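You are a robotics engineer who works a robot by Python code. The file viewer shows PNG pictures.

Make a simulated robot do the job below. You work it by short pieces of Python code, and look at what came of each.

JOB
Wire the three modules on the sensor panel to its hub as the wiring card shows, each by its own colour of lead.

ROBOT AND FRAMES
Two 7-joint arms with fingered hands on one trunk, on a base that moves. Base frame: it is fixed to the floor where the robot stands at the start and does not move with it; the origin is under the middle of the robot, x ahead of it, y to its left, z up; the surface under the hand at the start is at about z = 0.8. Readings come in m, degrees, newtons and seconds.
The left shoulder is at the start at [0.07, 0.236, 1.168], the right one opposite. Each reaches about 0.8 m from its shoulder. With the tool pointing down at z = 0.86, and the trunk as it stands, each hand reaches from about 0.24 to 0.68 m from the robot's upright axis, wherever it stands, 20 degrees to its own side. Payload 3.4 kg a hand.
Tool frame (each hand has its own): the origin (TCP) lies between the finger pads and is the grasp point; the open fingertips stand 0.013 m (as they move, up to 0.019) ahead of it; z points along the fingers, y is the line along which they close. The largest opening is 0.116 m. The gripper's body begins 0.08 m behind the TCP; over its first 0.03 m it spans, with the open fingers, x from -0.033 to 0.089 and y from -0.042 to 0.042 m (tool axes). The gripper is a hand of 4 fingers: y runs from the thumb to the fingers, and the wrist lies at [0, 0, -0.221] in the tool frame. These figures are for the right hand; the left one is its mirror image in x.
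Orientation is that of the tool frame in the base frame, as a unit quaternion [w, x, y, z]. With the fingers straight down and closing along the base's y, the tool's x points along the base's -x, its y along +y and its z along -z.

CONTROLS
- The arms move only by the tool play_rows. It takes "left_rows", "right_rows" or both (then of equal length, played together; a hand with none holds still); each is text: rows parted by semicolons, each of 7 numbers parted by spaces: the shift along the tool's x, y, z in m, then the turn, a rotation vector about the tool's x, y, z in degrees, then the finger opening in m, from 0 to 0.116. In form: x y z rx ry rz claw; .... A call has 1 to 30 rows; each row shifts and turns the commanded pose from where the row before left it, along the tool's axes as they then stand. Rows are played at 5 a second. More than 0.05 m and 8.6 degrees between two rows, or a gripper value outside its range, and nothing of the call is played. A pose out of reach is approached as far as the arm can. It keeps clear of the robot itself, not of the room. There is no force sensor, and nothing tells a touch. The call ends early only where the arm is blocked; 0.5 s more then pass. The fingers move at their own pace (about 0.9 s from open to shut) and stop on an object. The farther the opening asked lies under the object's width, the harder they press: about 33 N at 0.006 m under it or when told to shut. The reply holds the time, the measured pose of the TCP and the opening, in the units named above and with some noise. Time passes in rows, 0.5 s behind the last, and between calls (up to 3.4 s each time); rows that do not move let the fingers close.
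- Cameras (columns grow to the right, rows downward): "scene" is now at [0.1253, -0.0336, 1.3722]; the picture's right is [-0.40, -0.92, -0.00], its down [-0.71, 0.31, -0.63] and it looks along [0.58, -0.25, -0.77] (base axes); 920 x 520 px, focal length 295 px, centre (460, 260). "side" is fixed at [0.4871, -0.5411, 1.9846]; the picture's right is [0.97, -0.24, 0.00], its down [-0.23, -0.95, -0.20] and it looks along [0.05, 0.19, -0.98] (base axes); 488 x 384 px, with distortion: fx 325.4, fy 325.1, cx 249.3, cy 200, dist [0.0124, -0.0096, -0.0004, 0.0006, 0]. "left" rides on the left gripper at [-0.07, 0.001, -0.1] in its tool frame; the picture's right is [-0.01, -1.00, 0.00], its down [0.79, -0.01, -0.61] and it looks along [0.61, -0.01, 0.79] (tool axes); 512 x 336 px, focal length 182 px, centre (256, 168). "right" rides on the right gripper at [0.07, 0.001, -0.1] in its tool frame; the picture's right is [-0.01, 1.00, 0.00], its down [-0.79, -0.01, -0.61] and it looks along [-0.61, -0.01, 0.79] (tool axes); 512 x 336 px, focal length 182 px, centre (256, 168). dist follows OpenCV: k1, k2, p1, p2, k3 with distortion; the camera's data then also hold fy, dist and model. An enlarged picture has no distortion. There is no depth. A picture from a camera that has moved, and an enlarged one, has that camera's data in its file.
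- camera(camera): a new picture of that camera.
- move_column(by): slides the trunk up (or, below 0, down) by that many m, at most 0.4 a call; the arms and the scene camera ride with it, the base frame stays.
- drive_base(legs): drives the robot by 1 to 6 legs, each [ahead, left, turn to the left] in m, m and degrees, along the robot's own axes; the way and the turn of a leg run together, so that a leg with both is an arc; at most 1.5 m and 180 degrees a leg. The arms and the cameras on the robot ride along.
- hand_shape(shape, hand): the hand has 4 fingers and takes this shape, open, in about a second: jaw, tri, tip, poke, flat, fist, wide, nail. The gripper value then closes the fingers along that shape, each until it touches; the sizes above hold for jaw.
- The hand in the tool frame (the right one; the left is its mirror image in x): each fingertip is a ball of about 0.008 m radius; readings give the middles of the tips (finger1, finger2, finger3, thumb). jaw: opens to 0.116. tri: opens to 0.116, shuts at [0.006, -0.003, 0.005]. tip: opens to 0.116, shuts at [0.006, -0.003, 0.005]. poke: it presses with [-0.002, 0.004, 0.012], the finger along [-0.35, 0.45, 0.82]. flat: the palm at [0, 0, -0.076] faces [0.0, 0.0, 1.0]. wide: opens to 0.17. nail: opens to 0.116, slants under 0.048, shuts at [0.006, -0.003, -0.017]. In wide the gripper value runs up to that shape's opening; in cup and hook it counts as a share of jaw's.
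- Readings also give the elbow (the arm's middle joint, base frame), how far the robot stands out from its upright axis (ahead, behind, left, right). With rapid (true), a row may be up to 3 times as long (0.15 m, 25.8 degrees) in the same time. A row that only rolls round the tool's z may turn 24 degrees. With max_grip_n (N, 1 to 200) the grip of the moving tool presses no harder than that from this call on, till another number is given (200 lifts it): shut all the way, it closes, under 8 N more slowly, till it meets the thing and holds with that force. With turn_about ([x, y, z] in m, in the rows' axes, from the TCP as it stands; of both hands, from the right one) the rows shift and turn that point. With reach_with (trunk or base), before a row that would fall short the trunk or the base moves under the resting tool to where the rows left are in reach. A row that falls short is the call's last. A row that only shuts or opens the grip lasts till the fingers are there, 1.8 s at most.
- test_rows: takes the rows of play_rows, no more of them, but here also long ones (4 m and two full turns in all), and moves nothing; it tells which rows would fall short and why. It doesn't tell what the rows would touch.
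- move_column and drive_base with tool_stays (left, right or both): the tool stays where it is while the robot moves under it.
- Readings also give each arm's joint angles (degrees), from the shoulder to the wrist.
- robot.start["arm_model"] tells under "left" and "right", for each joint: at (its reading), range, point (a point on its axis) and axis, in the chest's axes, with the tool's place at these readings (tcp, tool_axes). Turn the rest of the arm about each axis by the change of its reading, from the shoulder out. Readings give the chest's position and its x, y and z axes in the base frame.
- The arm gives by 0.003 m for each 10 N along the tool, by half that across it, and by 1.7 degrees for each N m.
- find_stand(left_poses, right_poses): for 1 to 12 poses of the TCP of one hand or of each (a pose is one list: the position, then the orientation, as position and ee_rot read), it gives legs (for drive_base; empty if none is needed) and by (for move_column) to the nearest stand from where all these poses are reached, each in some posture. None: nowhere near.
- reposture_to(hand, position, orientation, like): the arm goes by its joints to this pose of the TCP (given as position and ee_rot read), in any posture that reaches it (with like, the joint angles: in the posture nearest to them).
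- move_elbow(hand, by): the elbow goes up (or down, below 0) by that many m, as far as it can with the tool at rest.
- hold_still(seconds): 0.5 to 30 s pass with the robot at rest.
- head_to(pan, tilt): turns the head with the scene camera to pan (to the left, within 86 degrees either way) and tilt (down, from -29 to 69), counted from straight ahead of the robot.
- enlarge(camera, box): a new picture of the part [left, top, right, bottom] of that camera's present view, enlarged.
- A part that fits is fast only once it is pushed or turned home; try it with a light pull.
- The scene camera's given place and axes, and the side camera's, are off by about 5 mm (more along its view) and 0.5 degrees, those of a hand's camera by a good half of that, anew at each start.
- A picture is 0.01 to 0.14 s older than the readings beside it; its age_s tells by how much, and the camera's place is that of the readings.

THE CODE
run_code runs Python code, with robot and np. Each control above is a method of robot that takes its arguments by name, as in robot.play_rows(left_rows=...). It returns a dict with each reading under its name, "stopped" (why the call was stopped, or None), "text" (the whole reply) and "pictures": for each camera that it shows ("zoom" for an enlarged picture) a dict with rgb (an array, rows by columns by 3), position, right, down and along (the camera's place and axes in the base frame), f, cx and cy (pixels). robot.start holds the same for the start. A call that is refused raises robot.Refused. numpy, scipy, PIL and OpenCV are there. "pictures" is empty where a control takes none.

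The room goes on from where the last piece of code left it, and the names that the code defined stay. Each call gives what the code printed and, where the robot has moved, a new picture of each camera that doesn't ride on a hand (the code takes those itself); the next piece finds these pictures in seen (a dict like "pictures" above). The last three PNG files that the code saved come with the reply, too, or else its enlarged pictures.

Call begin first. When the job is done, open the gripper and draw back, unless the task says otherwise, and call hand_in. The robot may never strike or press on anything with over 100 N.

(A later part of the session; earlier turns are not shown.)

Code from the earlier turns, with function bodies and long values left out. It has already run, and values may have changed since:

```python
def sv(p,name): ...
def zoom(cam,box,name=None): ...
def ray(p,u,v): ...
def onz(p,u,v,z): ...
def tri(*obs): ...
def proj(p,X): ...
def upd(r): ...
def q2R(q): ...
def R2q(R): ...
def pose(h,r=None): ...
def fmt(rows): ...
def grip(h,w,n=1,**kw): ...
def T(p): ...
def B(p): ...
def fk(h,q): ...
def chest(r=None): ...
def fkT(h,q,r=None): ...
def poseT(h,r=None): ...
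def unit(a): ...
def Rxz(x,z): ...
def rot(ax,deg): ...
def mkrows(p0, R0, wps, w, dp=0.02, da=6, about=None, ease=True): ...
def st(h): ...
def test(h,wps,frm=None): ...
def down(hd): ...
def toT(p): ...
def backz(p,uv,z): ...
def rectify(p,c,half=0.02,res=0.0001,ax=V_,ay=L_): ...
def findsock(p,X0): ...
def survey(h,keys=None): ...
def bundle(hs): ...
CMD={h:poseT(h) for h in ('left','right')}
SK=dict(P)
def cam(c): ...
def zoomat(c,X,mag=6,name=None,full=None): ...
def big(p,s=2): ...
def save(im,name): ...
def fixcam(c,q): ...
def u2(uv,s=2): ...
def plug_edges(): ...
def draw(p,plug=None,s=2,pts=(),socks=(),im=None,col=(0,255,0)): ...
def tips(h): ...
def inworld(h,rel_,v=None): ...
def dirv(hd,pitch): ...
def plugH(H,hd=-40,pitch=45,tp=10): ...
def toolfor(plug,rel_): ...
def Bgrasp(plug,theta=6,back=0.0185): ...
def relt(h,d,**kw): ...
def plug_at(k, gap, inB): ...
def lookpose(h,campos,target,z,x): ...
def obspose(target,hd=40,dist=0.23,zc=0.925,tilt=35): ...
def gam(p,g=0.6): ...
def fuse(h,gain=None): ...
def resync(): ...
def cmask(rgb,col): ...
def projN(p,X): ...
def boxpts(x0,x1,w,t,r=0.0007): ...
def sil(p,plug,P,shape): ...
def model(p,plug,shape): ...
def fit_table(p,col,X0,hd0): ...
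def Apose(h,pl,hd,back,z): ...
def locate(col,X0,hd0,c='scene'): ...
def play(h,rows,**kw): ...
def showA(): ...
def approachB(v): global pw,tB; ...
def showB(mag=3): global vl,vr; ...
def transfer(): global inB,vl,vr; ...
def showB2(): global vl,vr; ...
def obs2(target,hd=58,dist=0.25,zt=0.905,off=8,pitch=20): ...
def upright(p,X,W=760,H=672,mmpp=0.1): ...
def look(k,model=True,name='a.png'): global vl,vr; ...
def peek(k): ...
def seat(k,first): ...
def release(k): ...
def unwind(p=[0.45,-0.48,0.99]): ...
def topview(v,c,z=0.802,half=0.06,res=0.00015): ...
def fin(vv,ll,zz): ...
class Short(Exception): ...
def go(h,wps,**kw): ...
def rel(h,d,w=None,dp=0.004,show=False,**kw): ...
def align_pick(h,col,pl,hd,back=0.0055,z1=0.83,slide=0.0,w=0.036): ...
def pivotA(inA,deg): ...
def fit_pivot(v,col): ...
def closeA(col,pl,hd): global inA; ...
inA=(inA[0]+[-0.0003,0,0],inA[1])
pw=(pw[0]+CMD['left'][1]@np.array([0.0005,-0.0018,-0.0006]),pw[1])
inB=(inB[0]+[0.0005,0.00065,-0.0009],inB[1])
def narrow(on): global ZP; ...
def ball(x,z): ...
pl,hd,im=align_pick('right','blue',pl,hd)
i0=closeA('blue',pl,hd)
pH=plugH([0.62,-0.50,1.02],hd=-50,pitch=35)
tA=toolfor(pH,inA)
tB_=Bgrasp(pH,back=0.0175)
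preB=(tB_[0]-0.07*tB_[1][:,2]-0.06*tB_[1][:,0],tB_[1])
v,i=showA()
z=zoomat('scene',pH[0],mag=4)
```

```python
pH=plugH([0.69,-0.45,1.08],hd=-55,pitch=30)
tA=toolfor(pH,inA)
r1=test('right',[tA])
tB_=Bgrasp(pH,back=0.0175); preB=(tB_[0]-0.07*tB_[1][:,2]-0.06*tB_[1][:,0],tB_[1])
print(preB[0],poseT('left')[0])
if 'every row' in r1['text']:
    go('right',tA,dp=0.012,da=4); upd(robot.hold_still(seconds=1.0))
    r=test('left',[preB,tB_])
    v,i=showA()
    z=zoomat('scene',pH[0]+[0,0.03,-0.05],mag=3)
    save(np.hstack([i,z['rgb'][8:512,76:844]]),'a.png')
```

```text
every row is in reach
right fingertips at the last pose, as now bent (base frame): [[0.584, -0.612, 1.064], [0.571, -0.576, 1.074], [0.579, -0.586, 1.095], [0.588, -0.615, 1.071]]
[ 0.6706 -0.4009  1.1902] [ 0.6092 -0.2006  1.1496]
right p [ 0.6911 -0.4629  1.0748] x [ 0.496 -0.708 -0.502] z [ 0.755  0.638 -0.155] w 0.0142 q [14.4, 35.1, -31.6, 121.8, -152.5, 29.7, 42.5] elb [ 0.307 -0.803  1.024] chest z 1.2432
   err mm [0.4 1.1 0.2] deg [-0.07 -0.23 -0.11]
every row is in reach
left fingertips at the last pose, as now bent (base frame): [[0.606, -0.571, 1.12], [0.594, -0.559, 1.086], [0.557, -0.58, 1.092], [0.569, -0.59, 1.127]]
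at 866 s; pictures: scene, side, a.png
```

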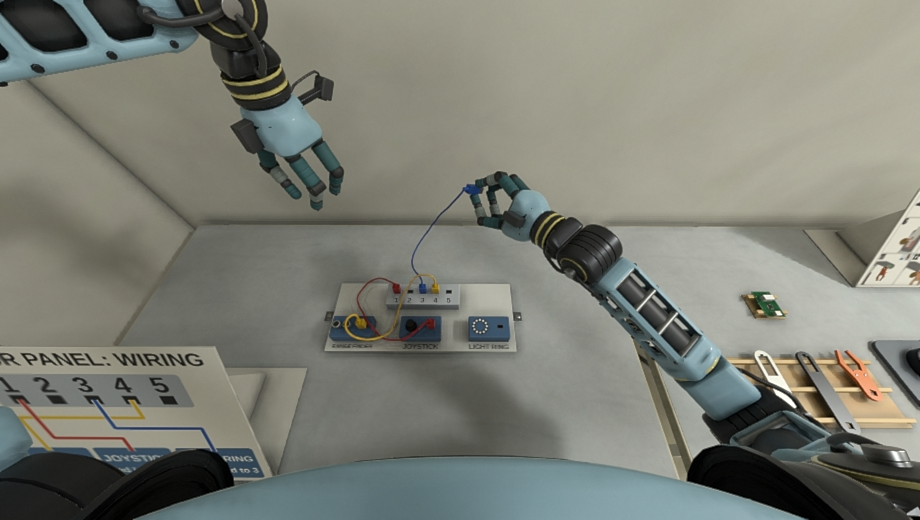

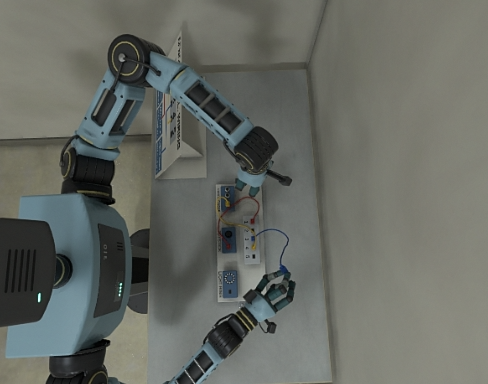

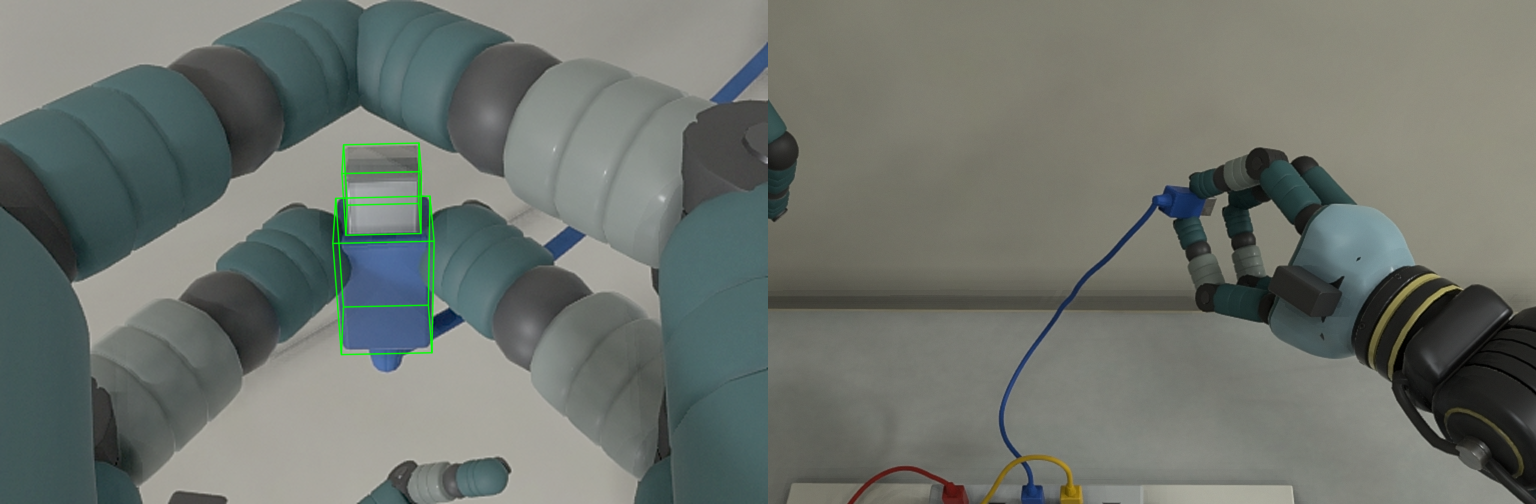

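```python
approachB(v)
```

```text
left p [ 0.6707 -0.4014  1.1889] x [-0.372  0.232 -0.899] z [ 0.539 -0.734 -0.413] w 0.0284 q [122.6, 50.4, -118.6, 119.7, -103.4, 14.6, -48.4] elb [0.382 0.008 1.335] chest z 1.243
   err mm [ 0.9 -0.8 -1.3] deg [ 0.12  0.32 -0.07]
left p [ 0.6728 -0.4193  1.1182] x [-0.372  0.232 -0.899] z [ 0.541 -0.732 -0.413] w 0.0284 q [100.4, 49.3, -107.4, 118.6, -132.1, 18.2, -33.0] elb [0.408 0.005 1.271] chest z 1.2429
   err mm [0.6 0.7 0.5] deg [-0.01  0.33 -0.11]
plug in B [20.8 -0.8 46.5]
at 875 s; pictures: scene, side, a.png
```

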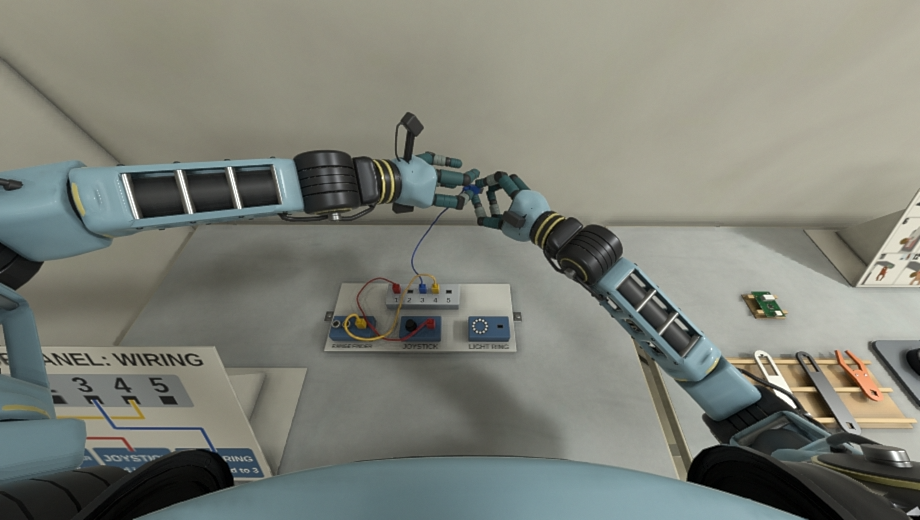

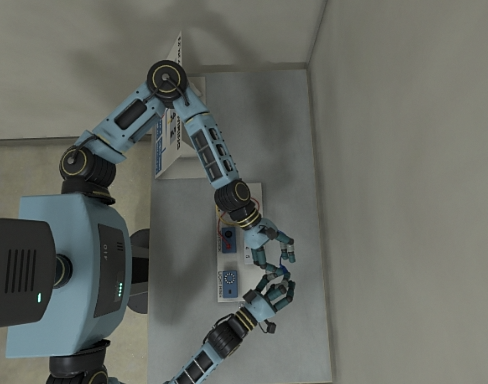

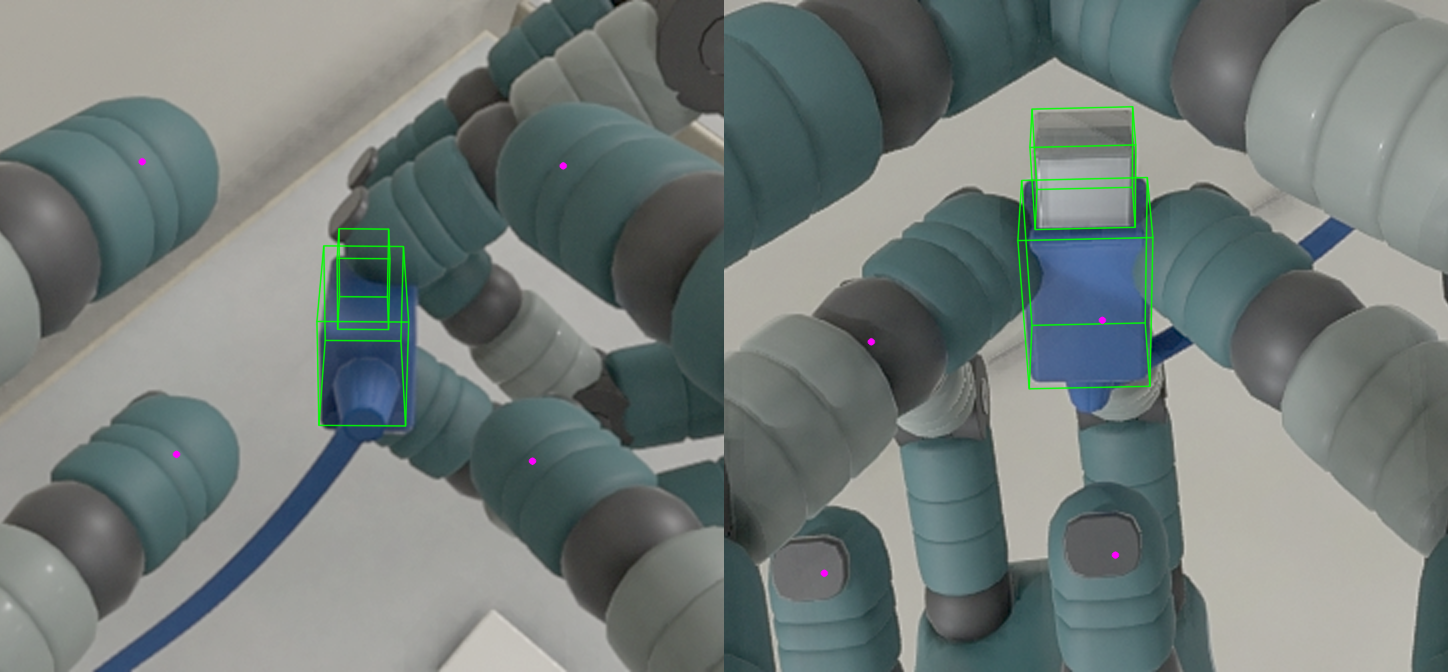

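```python
pw=(pw[0]+CMD['left'][1]@[0.0012,-0.0007,0],pw[1])
relt('left',[0.0012,-0.0015,0.0249],dp=0.006); upd(robot.hold_still(seconds=0.5)); showB()
```

```text
plug in B [20.9  0.8 21.2]
at 880 s; pictures: scene, side, a.png
```

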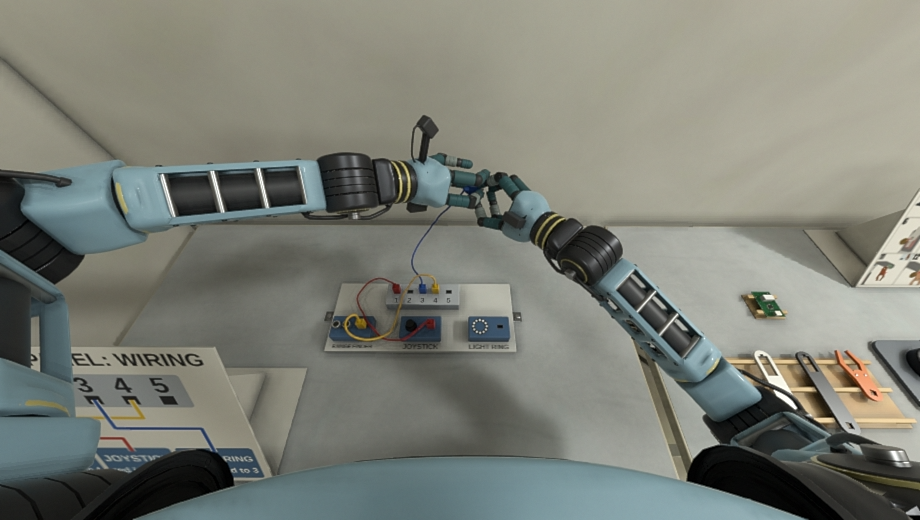

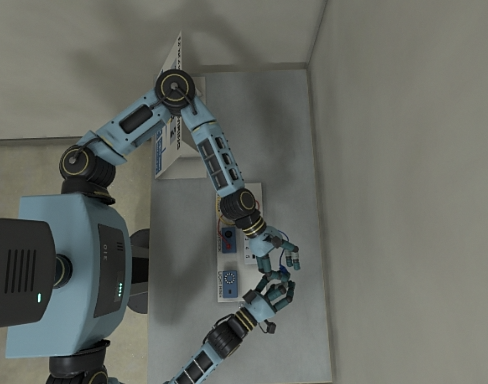

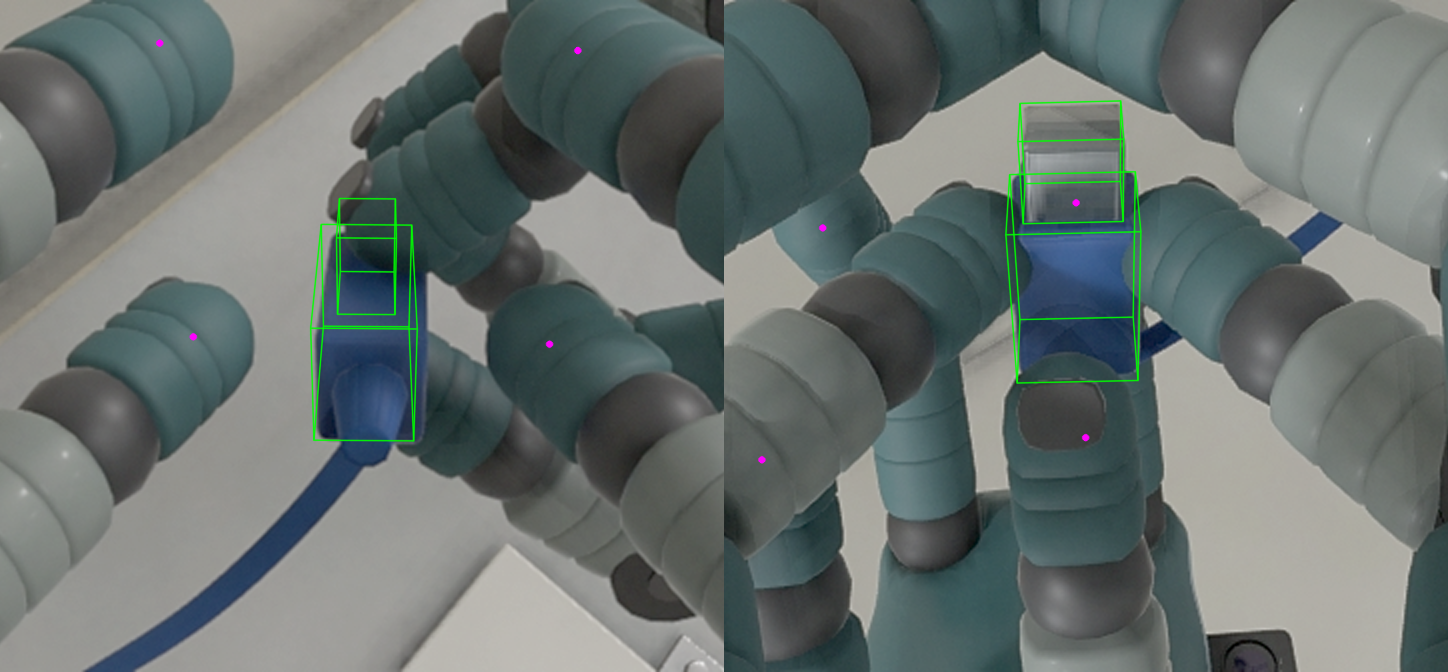

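```python
pw=(pw[0]+CMD['left'][1]@[0.0004,-0.0008,0],pw[1])
relt('left',[0.0004,0,0],dp=0.002)
vl=cam('left'); transfer()
print(inB[0],inB[1])
```

```text
0.0012 [[-0.0183, 0.0062, 0.0043], [0.0188, 0.0108, 0.004], [0.0191, -0.0116, 0.0045], [-0.0194, -0.0028, 0.0036]]
inB [21.298  -0.1939 21.0597] [[ 0.101 -0.995  0.005]
 [-0.    -0.005 -1.   ]
 [ 0.995  0.101 -0.001]]
[ 0.0213 -0.0002  0.0211] [[ 0.1013 -0.9948  0.0053]
 [-0.0003 -0.0053 -1.    ]
 [ 0.9949  0.1013 -0.0009]]
at 890 s; pictures: scene, side, a.png
```

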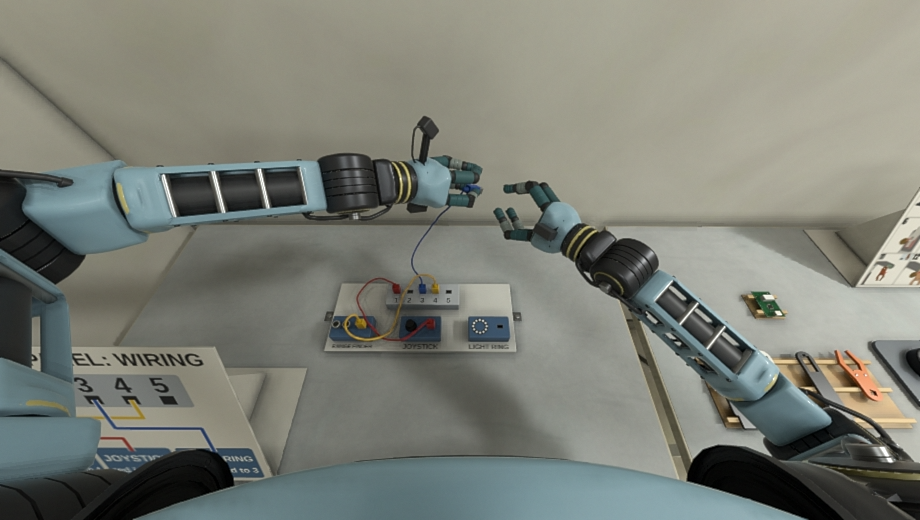

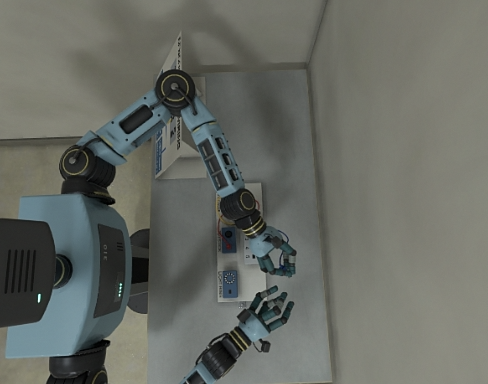

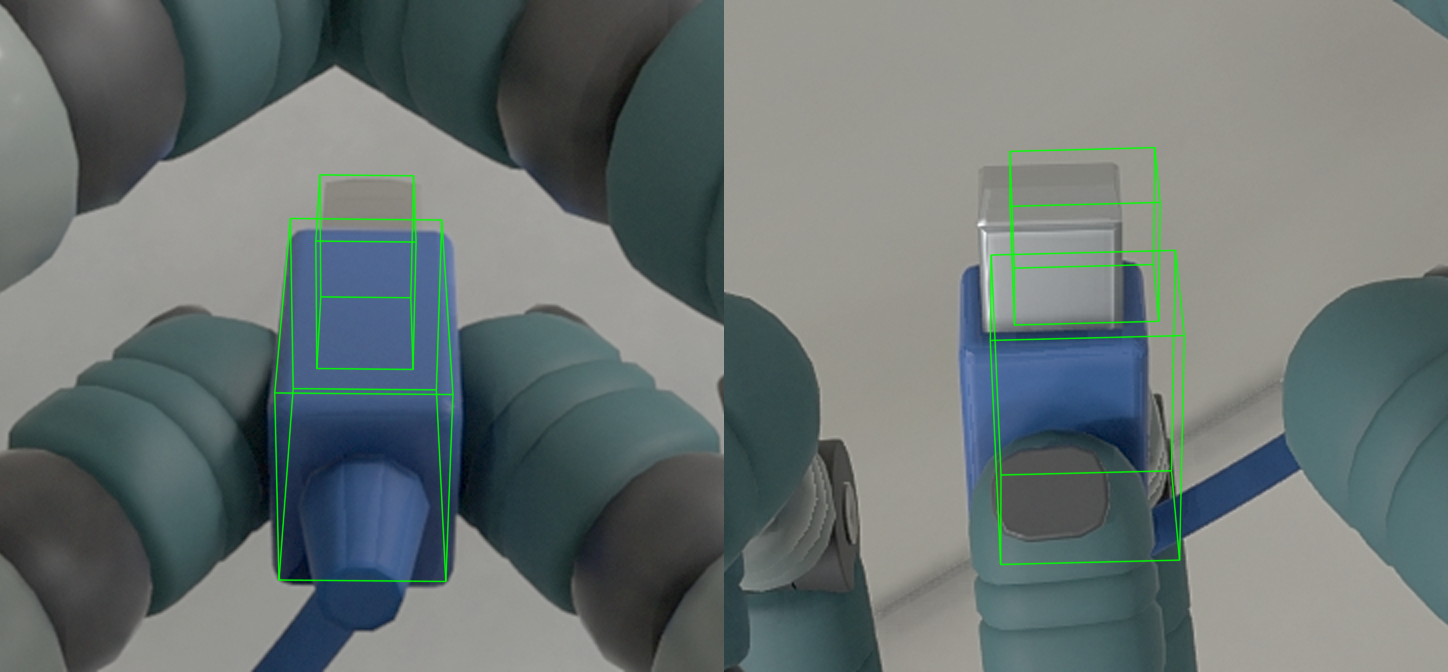

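```python
inB=(inB[0]+[0.0002,-0.0003,0],inB[1])
relt('right',[0,0,-0.04],dp=0.012)
st('right')
tI=toolfor(plug_at('L',0.02,inB),inB)
wl=[(np.array([0.60,-0.45,1.02]),tI[1]),(tI[0]+[0,0,0.05],tI[1]),tI,(tI[0]-[0,0,0.04],tI[1])]
r=test('left',wl); print(tI[0])
for hd_,dist,zt,pitch in [(50,0.25,0.905,20),(58,0.25,0.905,20),(45,0.24,0.905,22),(65,0.25,0.905,20)]:
    tO=obs2(SK['L'],hd=hd_,dist=dist,zt=zt,pitch=pitch); print(hd_,tO[0],tO[0]-0.221*tO[1][:,2])
    r=test('right',[(np.array([0.56,-0.62,1.02]),CMD['right'][1]),(tO[0]+[0.03,0,0.06],tO[1]),tO])
```

```text
right p [ 0.6432 -0.5377  1.0726] x [ 0.495 -0.709 -0.502] z [ 0.756  0.636 -0.153] w 0.0277 q [-3.4, 53.7, -17.9, 132.4, -144.0, 19.2, 43.8] elb [ 0.245 -0.875  1.075] chest z 1.2439
every row is in reach
left fingertips at the last pose, as now bent (base frame): [[0.403, -0.644, 0.856], [0.416, -0.608, 0.852], [0.394, -0.604, 0.852], [0.394, -0.642, 0.857]]
[ 0.5212 -0.5258  0.897 ]
50 [ 0.3818 -0.5844  0.905 ] [ 0.2275 -0.7233  0.9806]
right hand would fall short: row 4, 5, 6 (row 4: joint 4 at its end (1 is at the shoulder); short by 0.018 m and 4.0 degrees; another posture of the arm reaches the last pose; with reach_with the robot looks for a place from which the rows are in reach)
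right fingertips at the last pose, as now bent (base frame): [[0.259, -0.668, 0.883], [0.24, -0.635, 0.882], [0.252, -0.628, 0.924], [0.272, -0.661, 0.923]]
58 [ 0.394  -0.6029  0.905 ] [ 0.2605 -0.762   0.9806]
every row is in reach
right fingertips at the last pose, as now bent (base frame): [[0.27, -0.688, 0.883], [0.246, -0.658, 0.882], [0.257, -0.649, 0.924], [0.281, -0.679, 0.923]]
45 [ 0.3817 -0.5656  0.905 ] [ 0.218  -0.6889  0.9878]
right hand would fall short: row 4, 5, 6 (row 4: joint 1, 4, 5 at its end (1 is at the shoulder); short by 0.056 m and 11.0 degrees; another posture of the arm reaches the last pose; with reach_with the robot looks for a place from which the rows are in reach)
right fingertips at the last pose, as now bent (base frame): [[0.261, -0.651, 0.883], [0.244, -0.616, 0.882], [0.258, -0.61, 0.923], [0.275, -0.644, 0.923]]
65 [ 0.4067 -0.6176  0.905 ] [ 0.2936 -0.7918  0.9806]
every row is in reach
right fingertips at the last pose, as now bent (base frame): [[0.281, -0.703, 0.883], [0.254, -0.677, 0.882], [0.264, -0.667, 0.924], [0.291, -0.693, 0.923]]
at 892 s; pictures: scene, side
```

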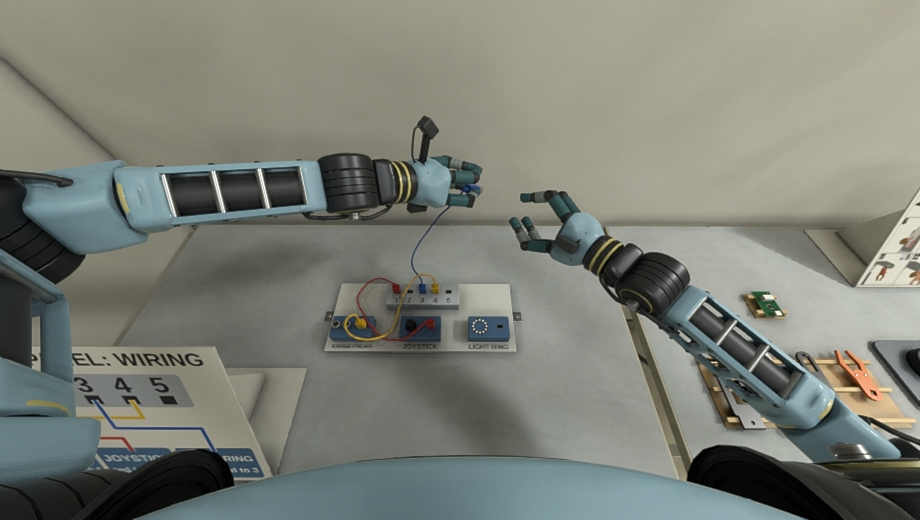

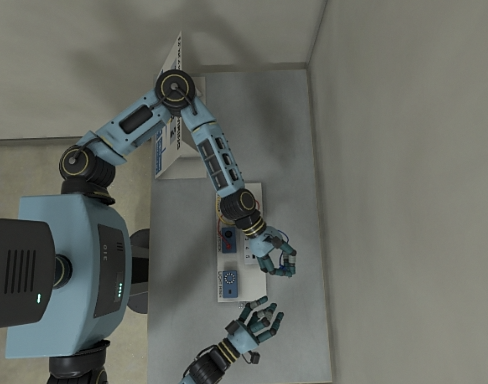

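```python
r=robot.head_to(pan=-80,tilt=40); upd(r)
save(cam('scene')['rgb'],'a.png')
r=robot.head_to(pan=0,tilt=55); upd(r)
```

```text
at 896 s; pictures: scene, side, a.png
```

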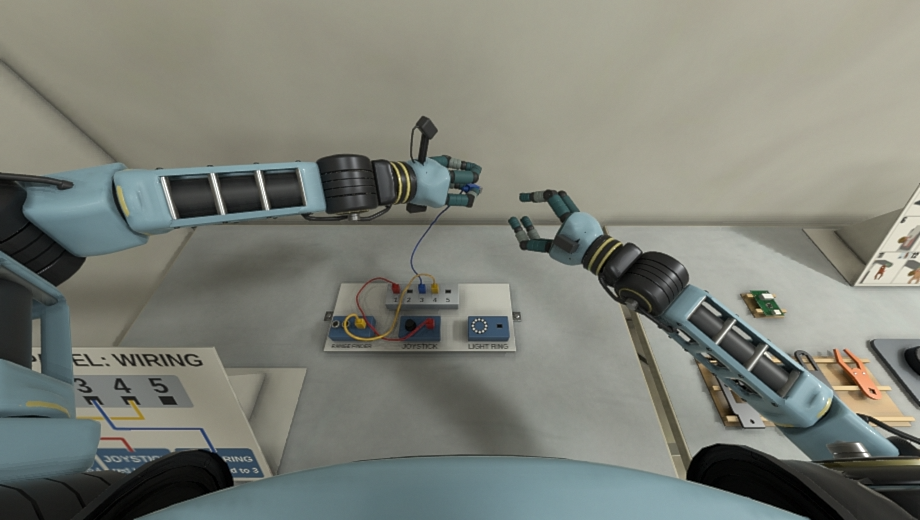

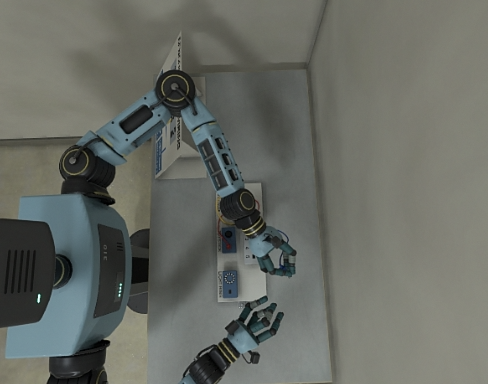

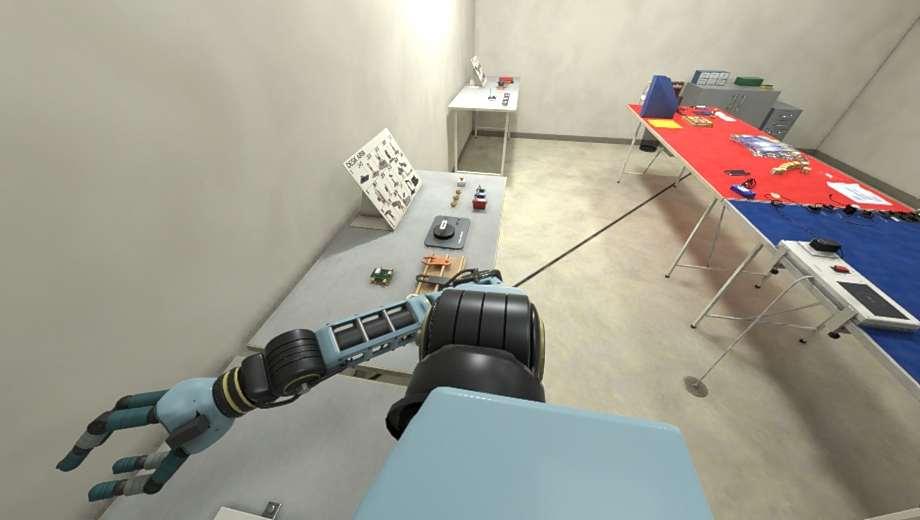

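```python
tO=obs2(SK['L'],hd=60,dist=0.25,zt=0.905,pitch=20)
wr=[(np.array([0.56,-0.62,1.02]),CMD['right'][1]),(tO[0]+[0.03,0,0.06],tO[1]),tO]
r=test('right',wr)
if 'every row' in r['text']:
    go('right',wr,dp=0.02)
    go('left',wl[:2],dp=0.015,da=5)
    go('left',tI,dp=0.008); upd(robot.hold_still(seconds=0.5))
    look('L')
```

```text
every row is in reach
right fingertips at the last pose, as now bent (base frame): [[0.273, -0.693, 0.883], [0.248, -0.664, 0.882], [0.259, -0.655, 0.924], [0.284, -0.683, 0.923]]
right p [ 0.3971 -0.607   0.9037] x [ 0.787 -0.617  0.003] z [ 0.58   0.739 -0.343] w 0.0277 q [-56.4, -7.8, 27.4, 131.9, -88.6, 73.9, -97.4] elb [ 0.008 -0.638  1.067] chest z 1.2419
   err mm [-0.3  0.3 -1.3] deg [-0.04  0.14 -0.16]
left p [ 0.5207 -0.5257  0.9466] x [-0.009  0.995 -0.101] z [ 0.004 -0.1   -0.995] w 0.0012 q [107.8, -6.5, -119.6, 91.0, -69.9, 53.8, -93.2] elb [ 0.477 -0.238  1.315] chest z 1.2449
   err mm [-0.5  0.  -0.4] deg [-0.18  0.05 -0.23]
left p [ 0.5206 -0.5263  0.8975] x [-0.009  0.995 -0.101] z [ 0.004 -0.1   -0.995] w 0.0012 q [103.4, -9.7, -124.7, 87.8, -72.1, 48.9, -92.8] elb [ 0.476 -0.253  1.287] chest z 1.2405
   err mm [-0.6 -0.5  0.5] deg [-0.18  0.05 -0.23]
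tip-socket mm [ 0.  -0.4 19.7] axis [ 0.006 -0.    -1.   ] w [ 0.004 -1.     0.   ] cmd [ 0.5211 -0.5259  0.8971] meas [ 0.5206 -0.5263  0.8975] obs right [ 0.87 -0.5   0.  ]
at 912 s; pictures: scene, side, a.png
```

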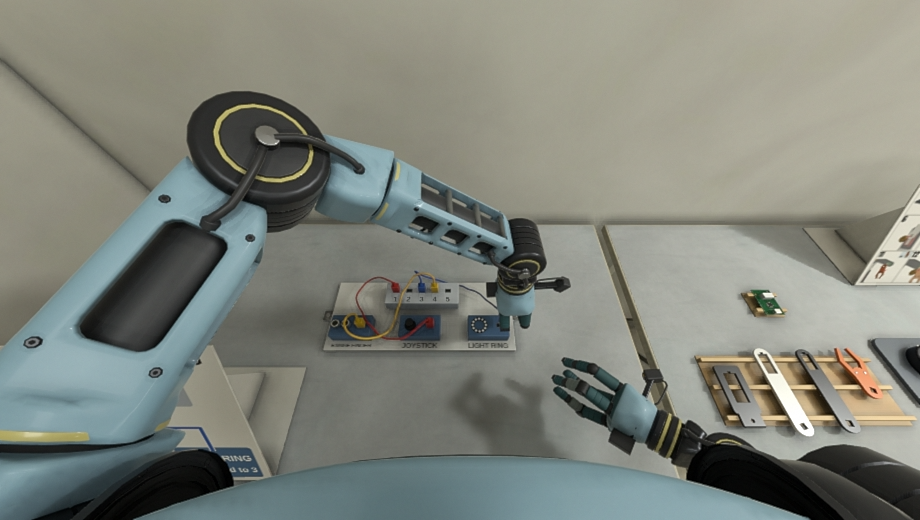

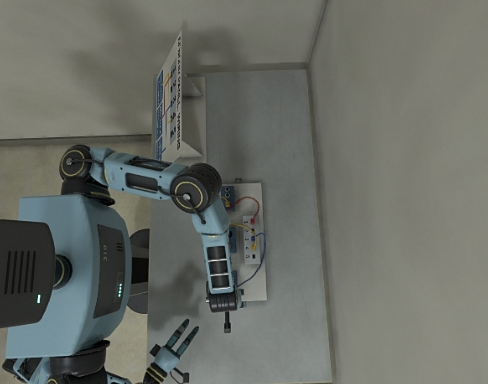

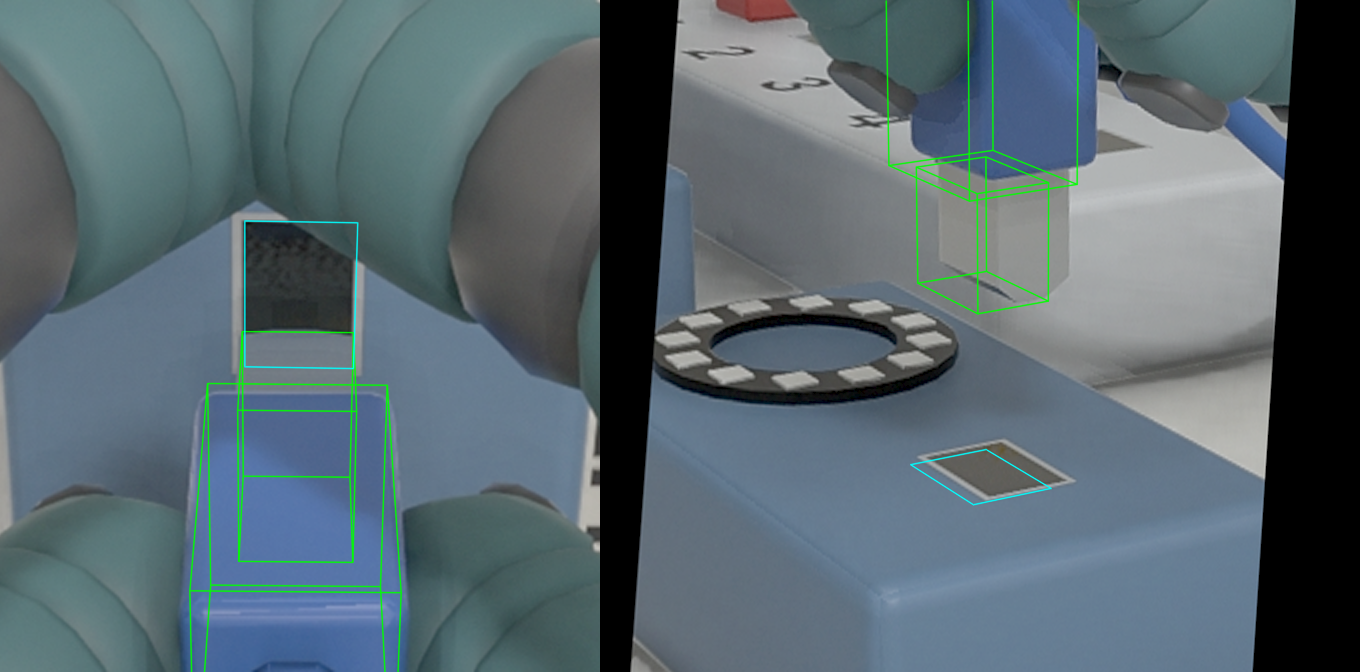

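```python
rel('left',[-0.0001,0.0009,-0.0165],dp=0.003); upd(robot.hold_still(seconds=0.5))
look('L',model=False)
```

```text
tip-socket mm [1.5 0.5 3.1] axis [ 0.005 -0.001 -1.   ] w [ 0.004 -1.     0.001] cmd [ 0.521  -0.525   0.8806] meas [ 0.5235 -0.5251  0.8805] obs right [ 0.87 -0.5   0.  ]
at 914 s; pictures: scene, side, a.png
```

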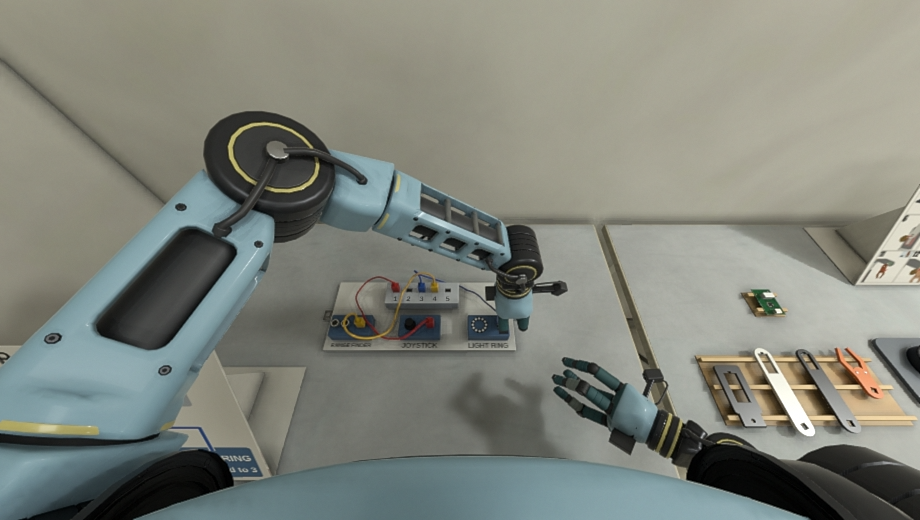

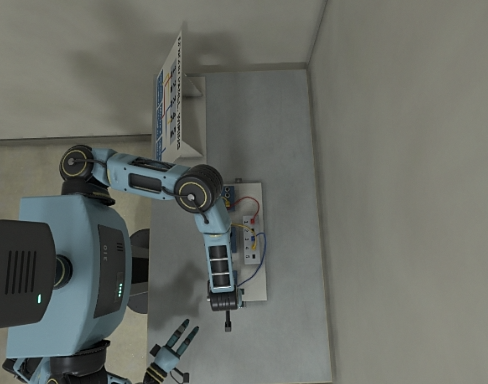

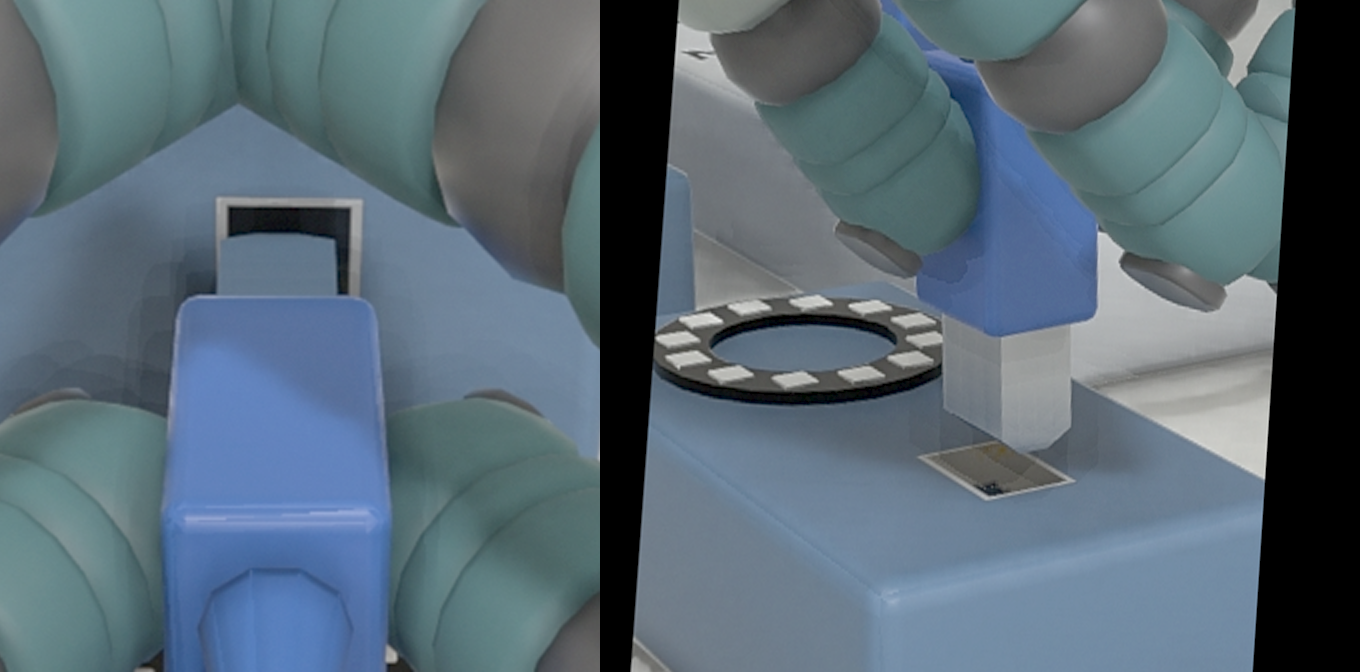

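```python
rel('left',[-0.0009,0.0005,-0.0012],dp=0.001); upd(robot.hold_still(seconds=0.5))
look('L',model=False)
```

```text
tip-socket mm [-0.8  0.7  2.4] axis [ 0.004  0.001 -1.   ] w [ 0.006 -1.    -0.001] cmd [ 0.5201 -0.5245  0.8794] meas [ 0.5204 -0.5253  0.8801] obs right [ 0.87 -0.5   0.  ]
at 915 s; pictures: scene, side, a.png
```

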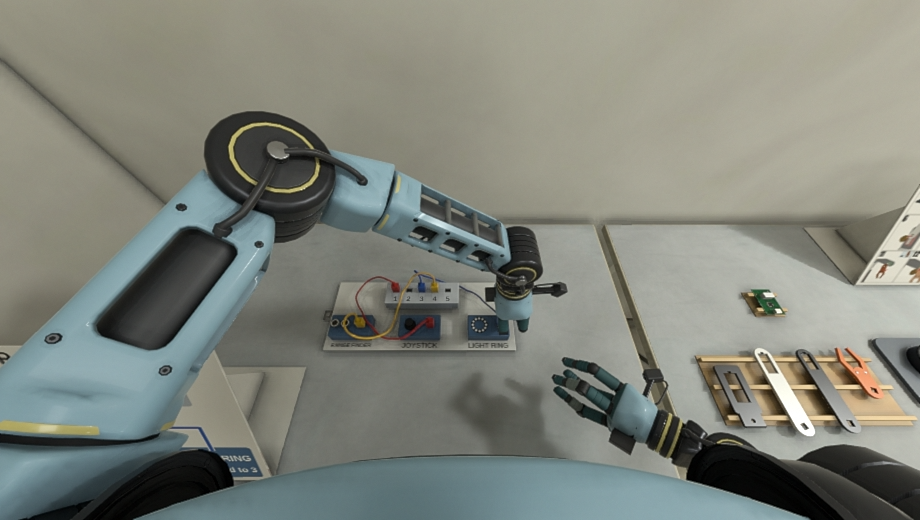

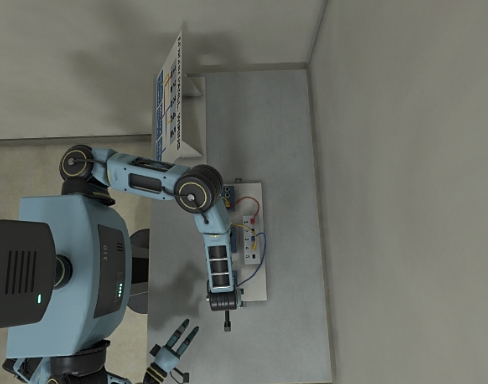

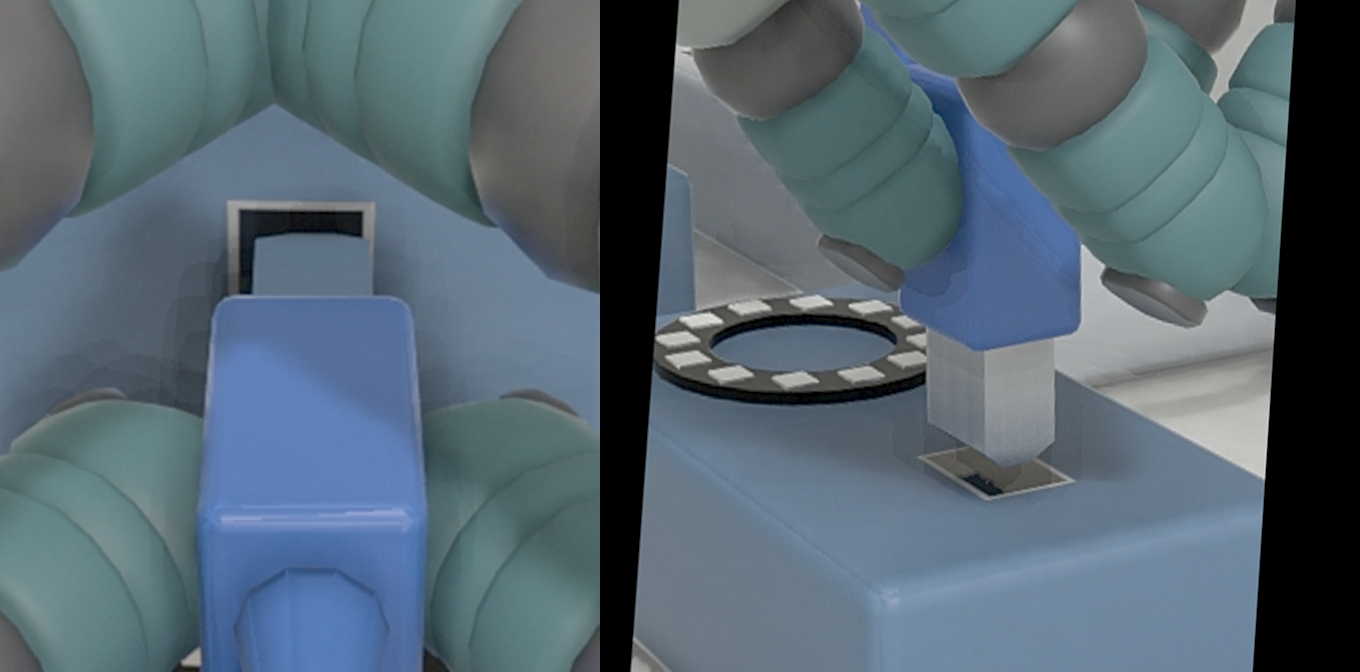

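```python
rel('left',[0.0006,0.0002,-0.001],dp=0.001); upd(robot.hold_still(seconds=0.5))
look('L',model=False)
```

```text
tip-socket mm [-0.5  1.4  1.4] axis [ 0.004  0.    -1.   ] w [ 0.005 -1.    -0.   ] cmd [ 0.5207 -0.5243  0.8784] meas [ 0.5204 -0.5238  0.8792] obs right [ 0.87 -0.5   0.  ]
at 916 s; pictures: scene, side, a.png
```

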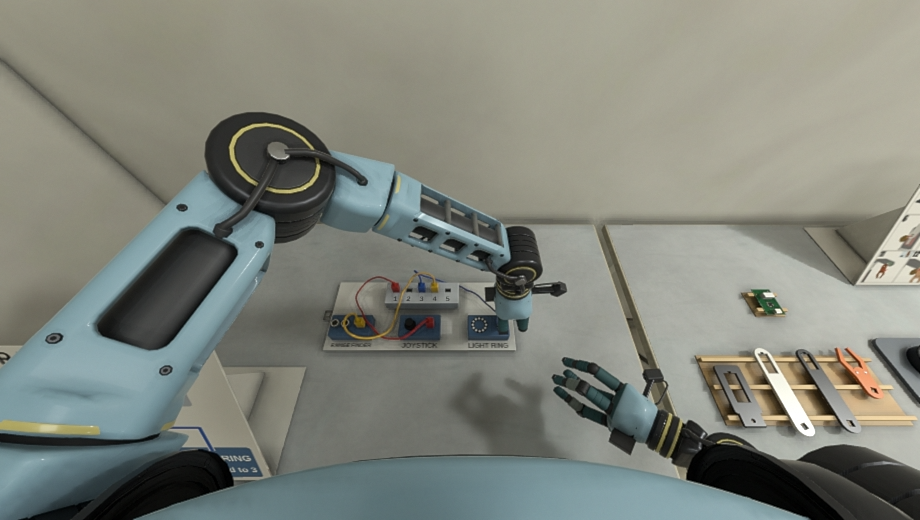

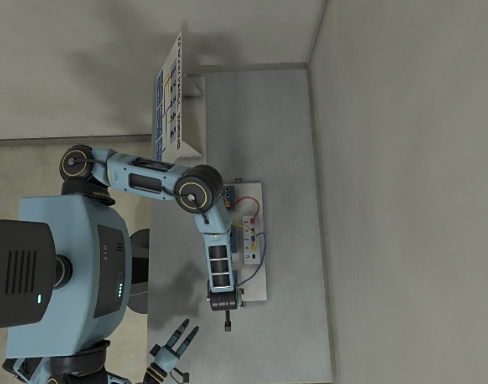

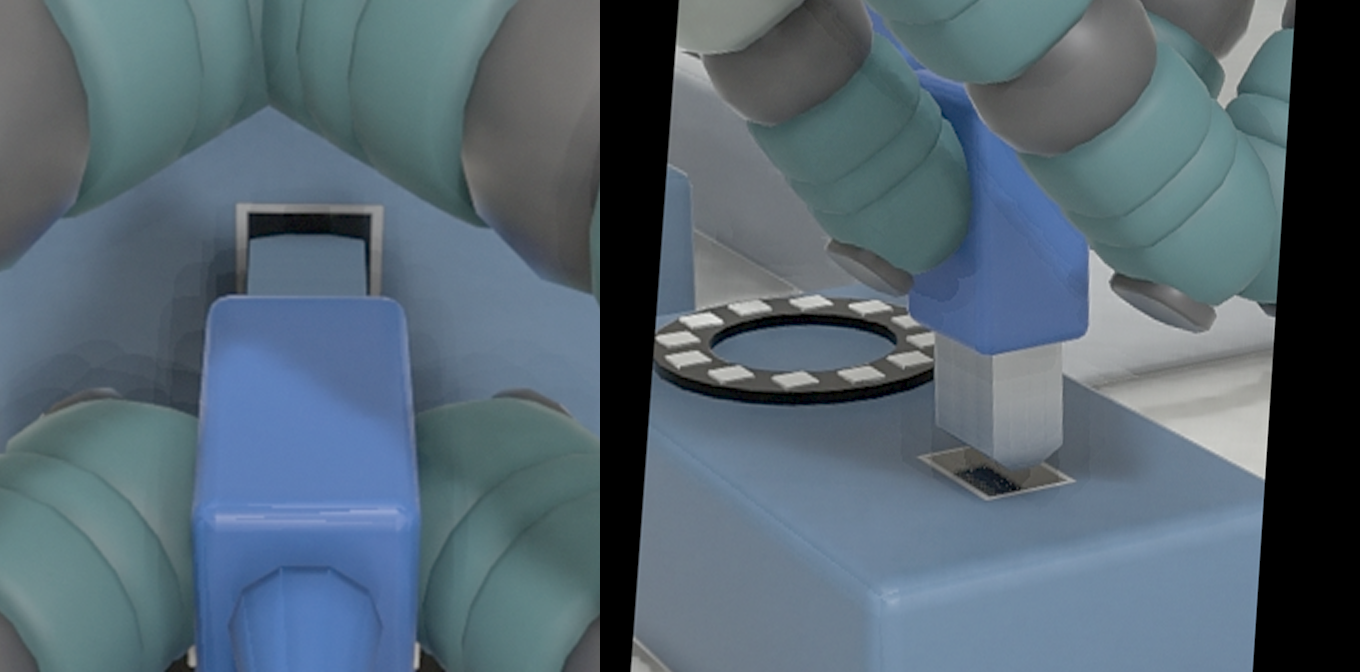

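```python
rel('left',[-0.0001,0.0001,-0.0065],dp=0.001); upd(robot.hold_still(seconds=0.5))
look('L',model=False)
```

```text
tip-socket mm [-0.1  1.7 -4.3] axis [ 0.007  0.003 -1.   ] w [ 0.005 -1.    -0.003] cmd [ 0.5206 -0.5242  0.8719] meas [ 0.521  -0.5247  0.8738] obs right [ 0.87 -0.5   0.  ]
at 918 s; pictures: scene, side, a.png
```

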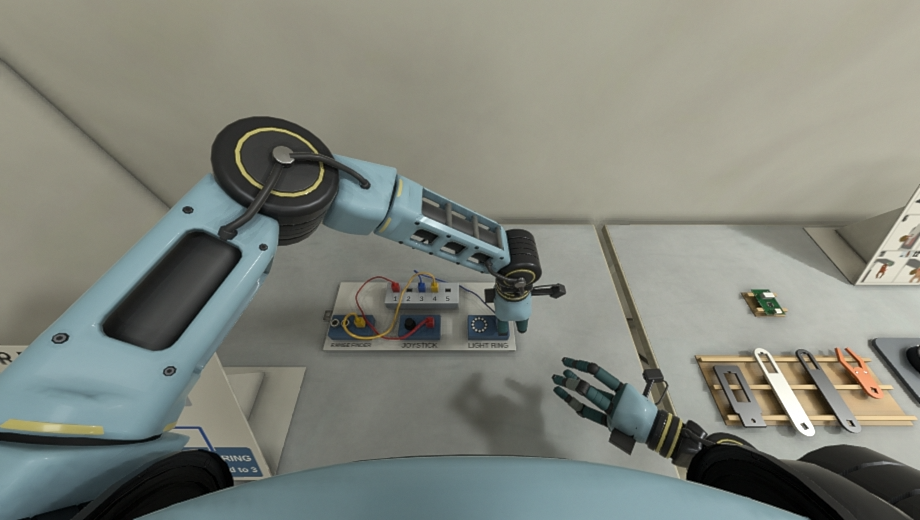

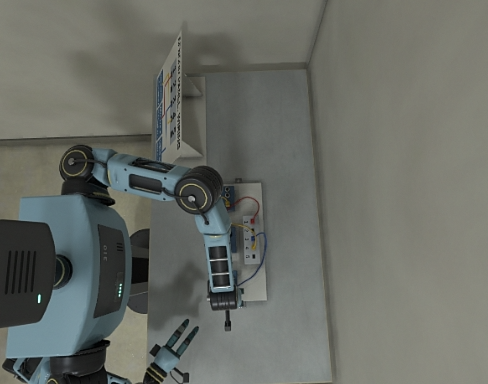

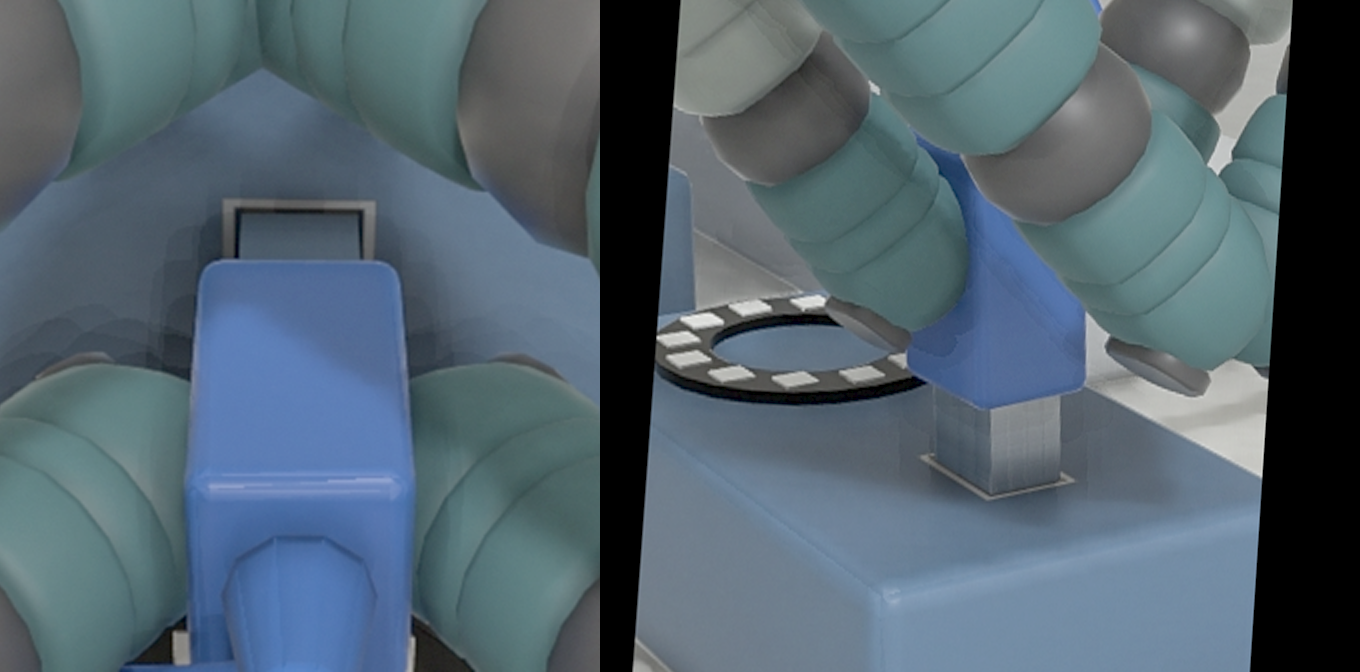

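```python
seat('L',0.0083)
```

```text
left p [ 0.5206 -0.5259  0.8675] x [-0.009  0.995 -0.097] z [ 0.006 -0.097 -0.995] w 0.0013 q [95.1, -8.4, -123.0, 84.9, -80.8, 51.5, -91.2] elb [ 0.483 -0.25   1.249] chest z 1.2414
   err mm [ 0.  -1.8  3.9] deg [-0.28  0.22 -0.17]
left p [ 0.521  -0.5236  0.8636] x [-0.009  0.995 -0.096] z [ 0.008 -0.096 -0.995] w 0.0013 q [94.6, -8.6, -123.3, 84.4, -81.0, 51.2, -91.3] elb [ 0.483 -0.25   1.246] chest z 1.2413
   err mm [0.4 0.5 3.5] deg [-0.36  0.3  -0.17]
cmd z 0.8601 meas z 0.8636 0.0013
left p [ 0.5205 -0.5249  0.863 ] x [-0.009  0.995 -0.095] z [ 0.006 -0.095 -0.995] w 0.002 q [94.4, -8.8, -123.4, 84.1, -81.1, 51.3, -91.4] elb [ 0.485 -0.251  1.246] chest z 1.2414
   err mm [-0.1 -0.7  5.9] deg [-0.27  0.38 -0.17]
cmd z 0.8571 meas z 0.8630 0.002
cmd z 0.8656 meas z 0.8642 0.0015
left p [ 0.5214 -0.5254  0.8637] x [-0.009  0.995 -0.097] z [ 0.006 -0.097 -0.995] w 0.0018 q [94.5, -8.6, -123.3, 84.4, -81.2, 51.2, -91.4] elb [ 0.483 -0.247  1.244] chest z 1.2409
   err mm [ 0.8 -1.2  4.6] deg [-0.28  0.22 -0.17]
cmd z 0.8631 meas z 0.8641 0.0017
at 928 s; pictures: scene, side, a.png
```

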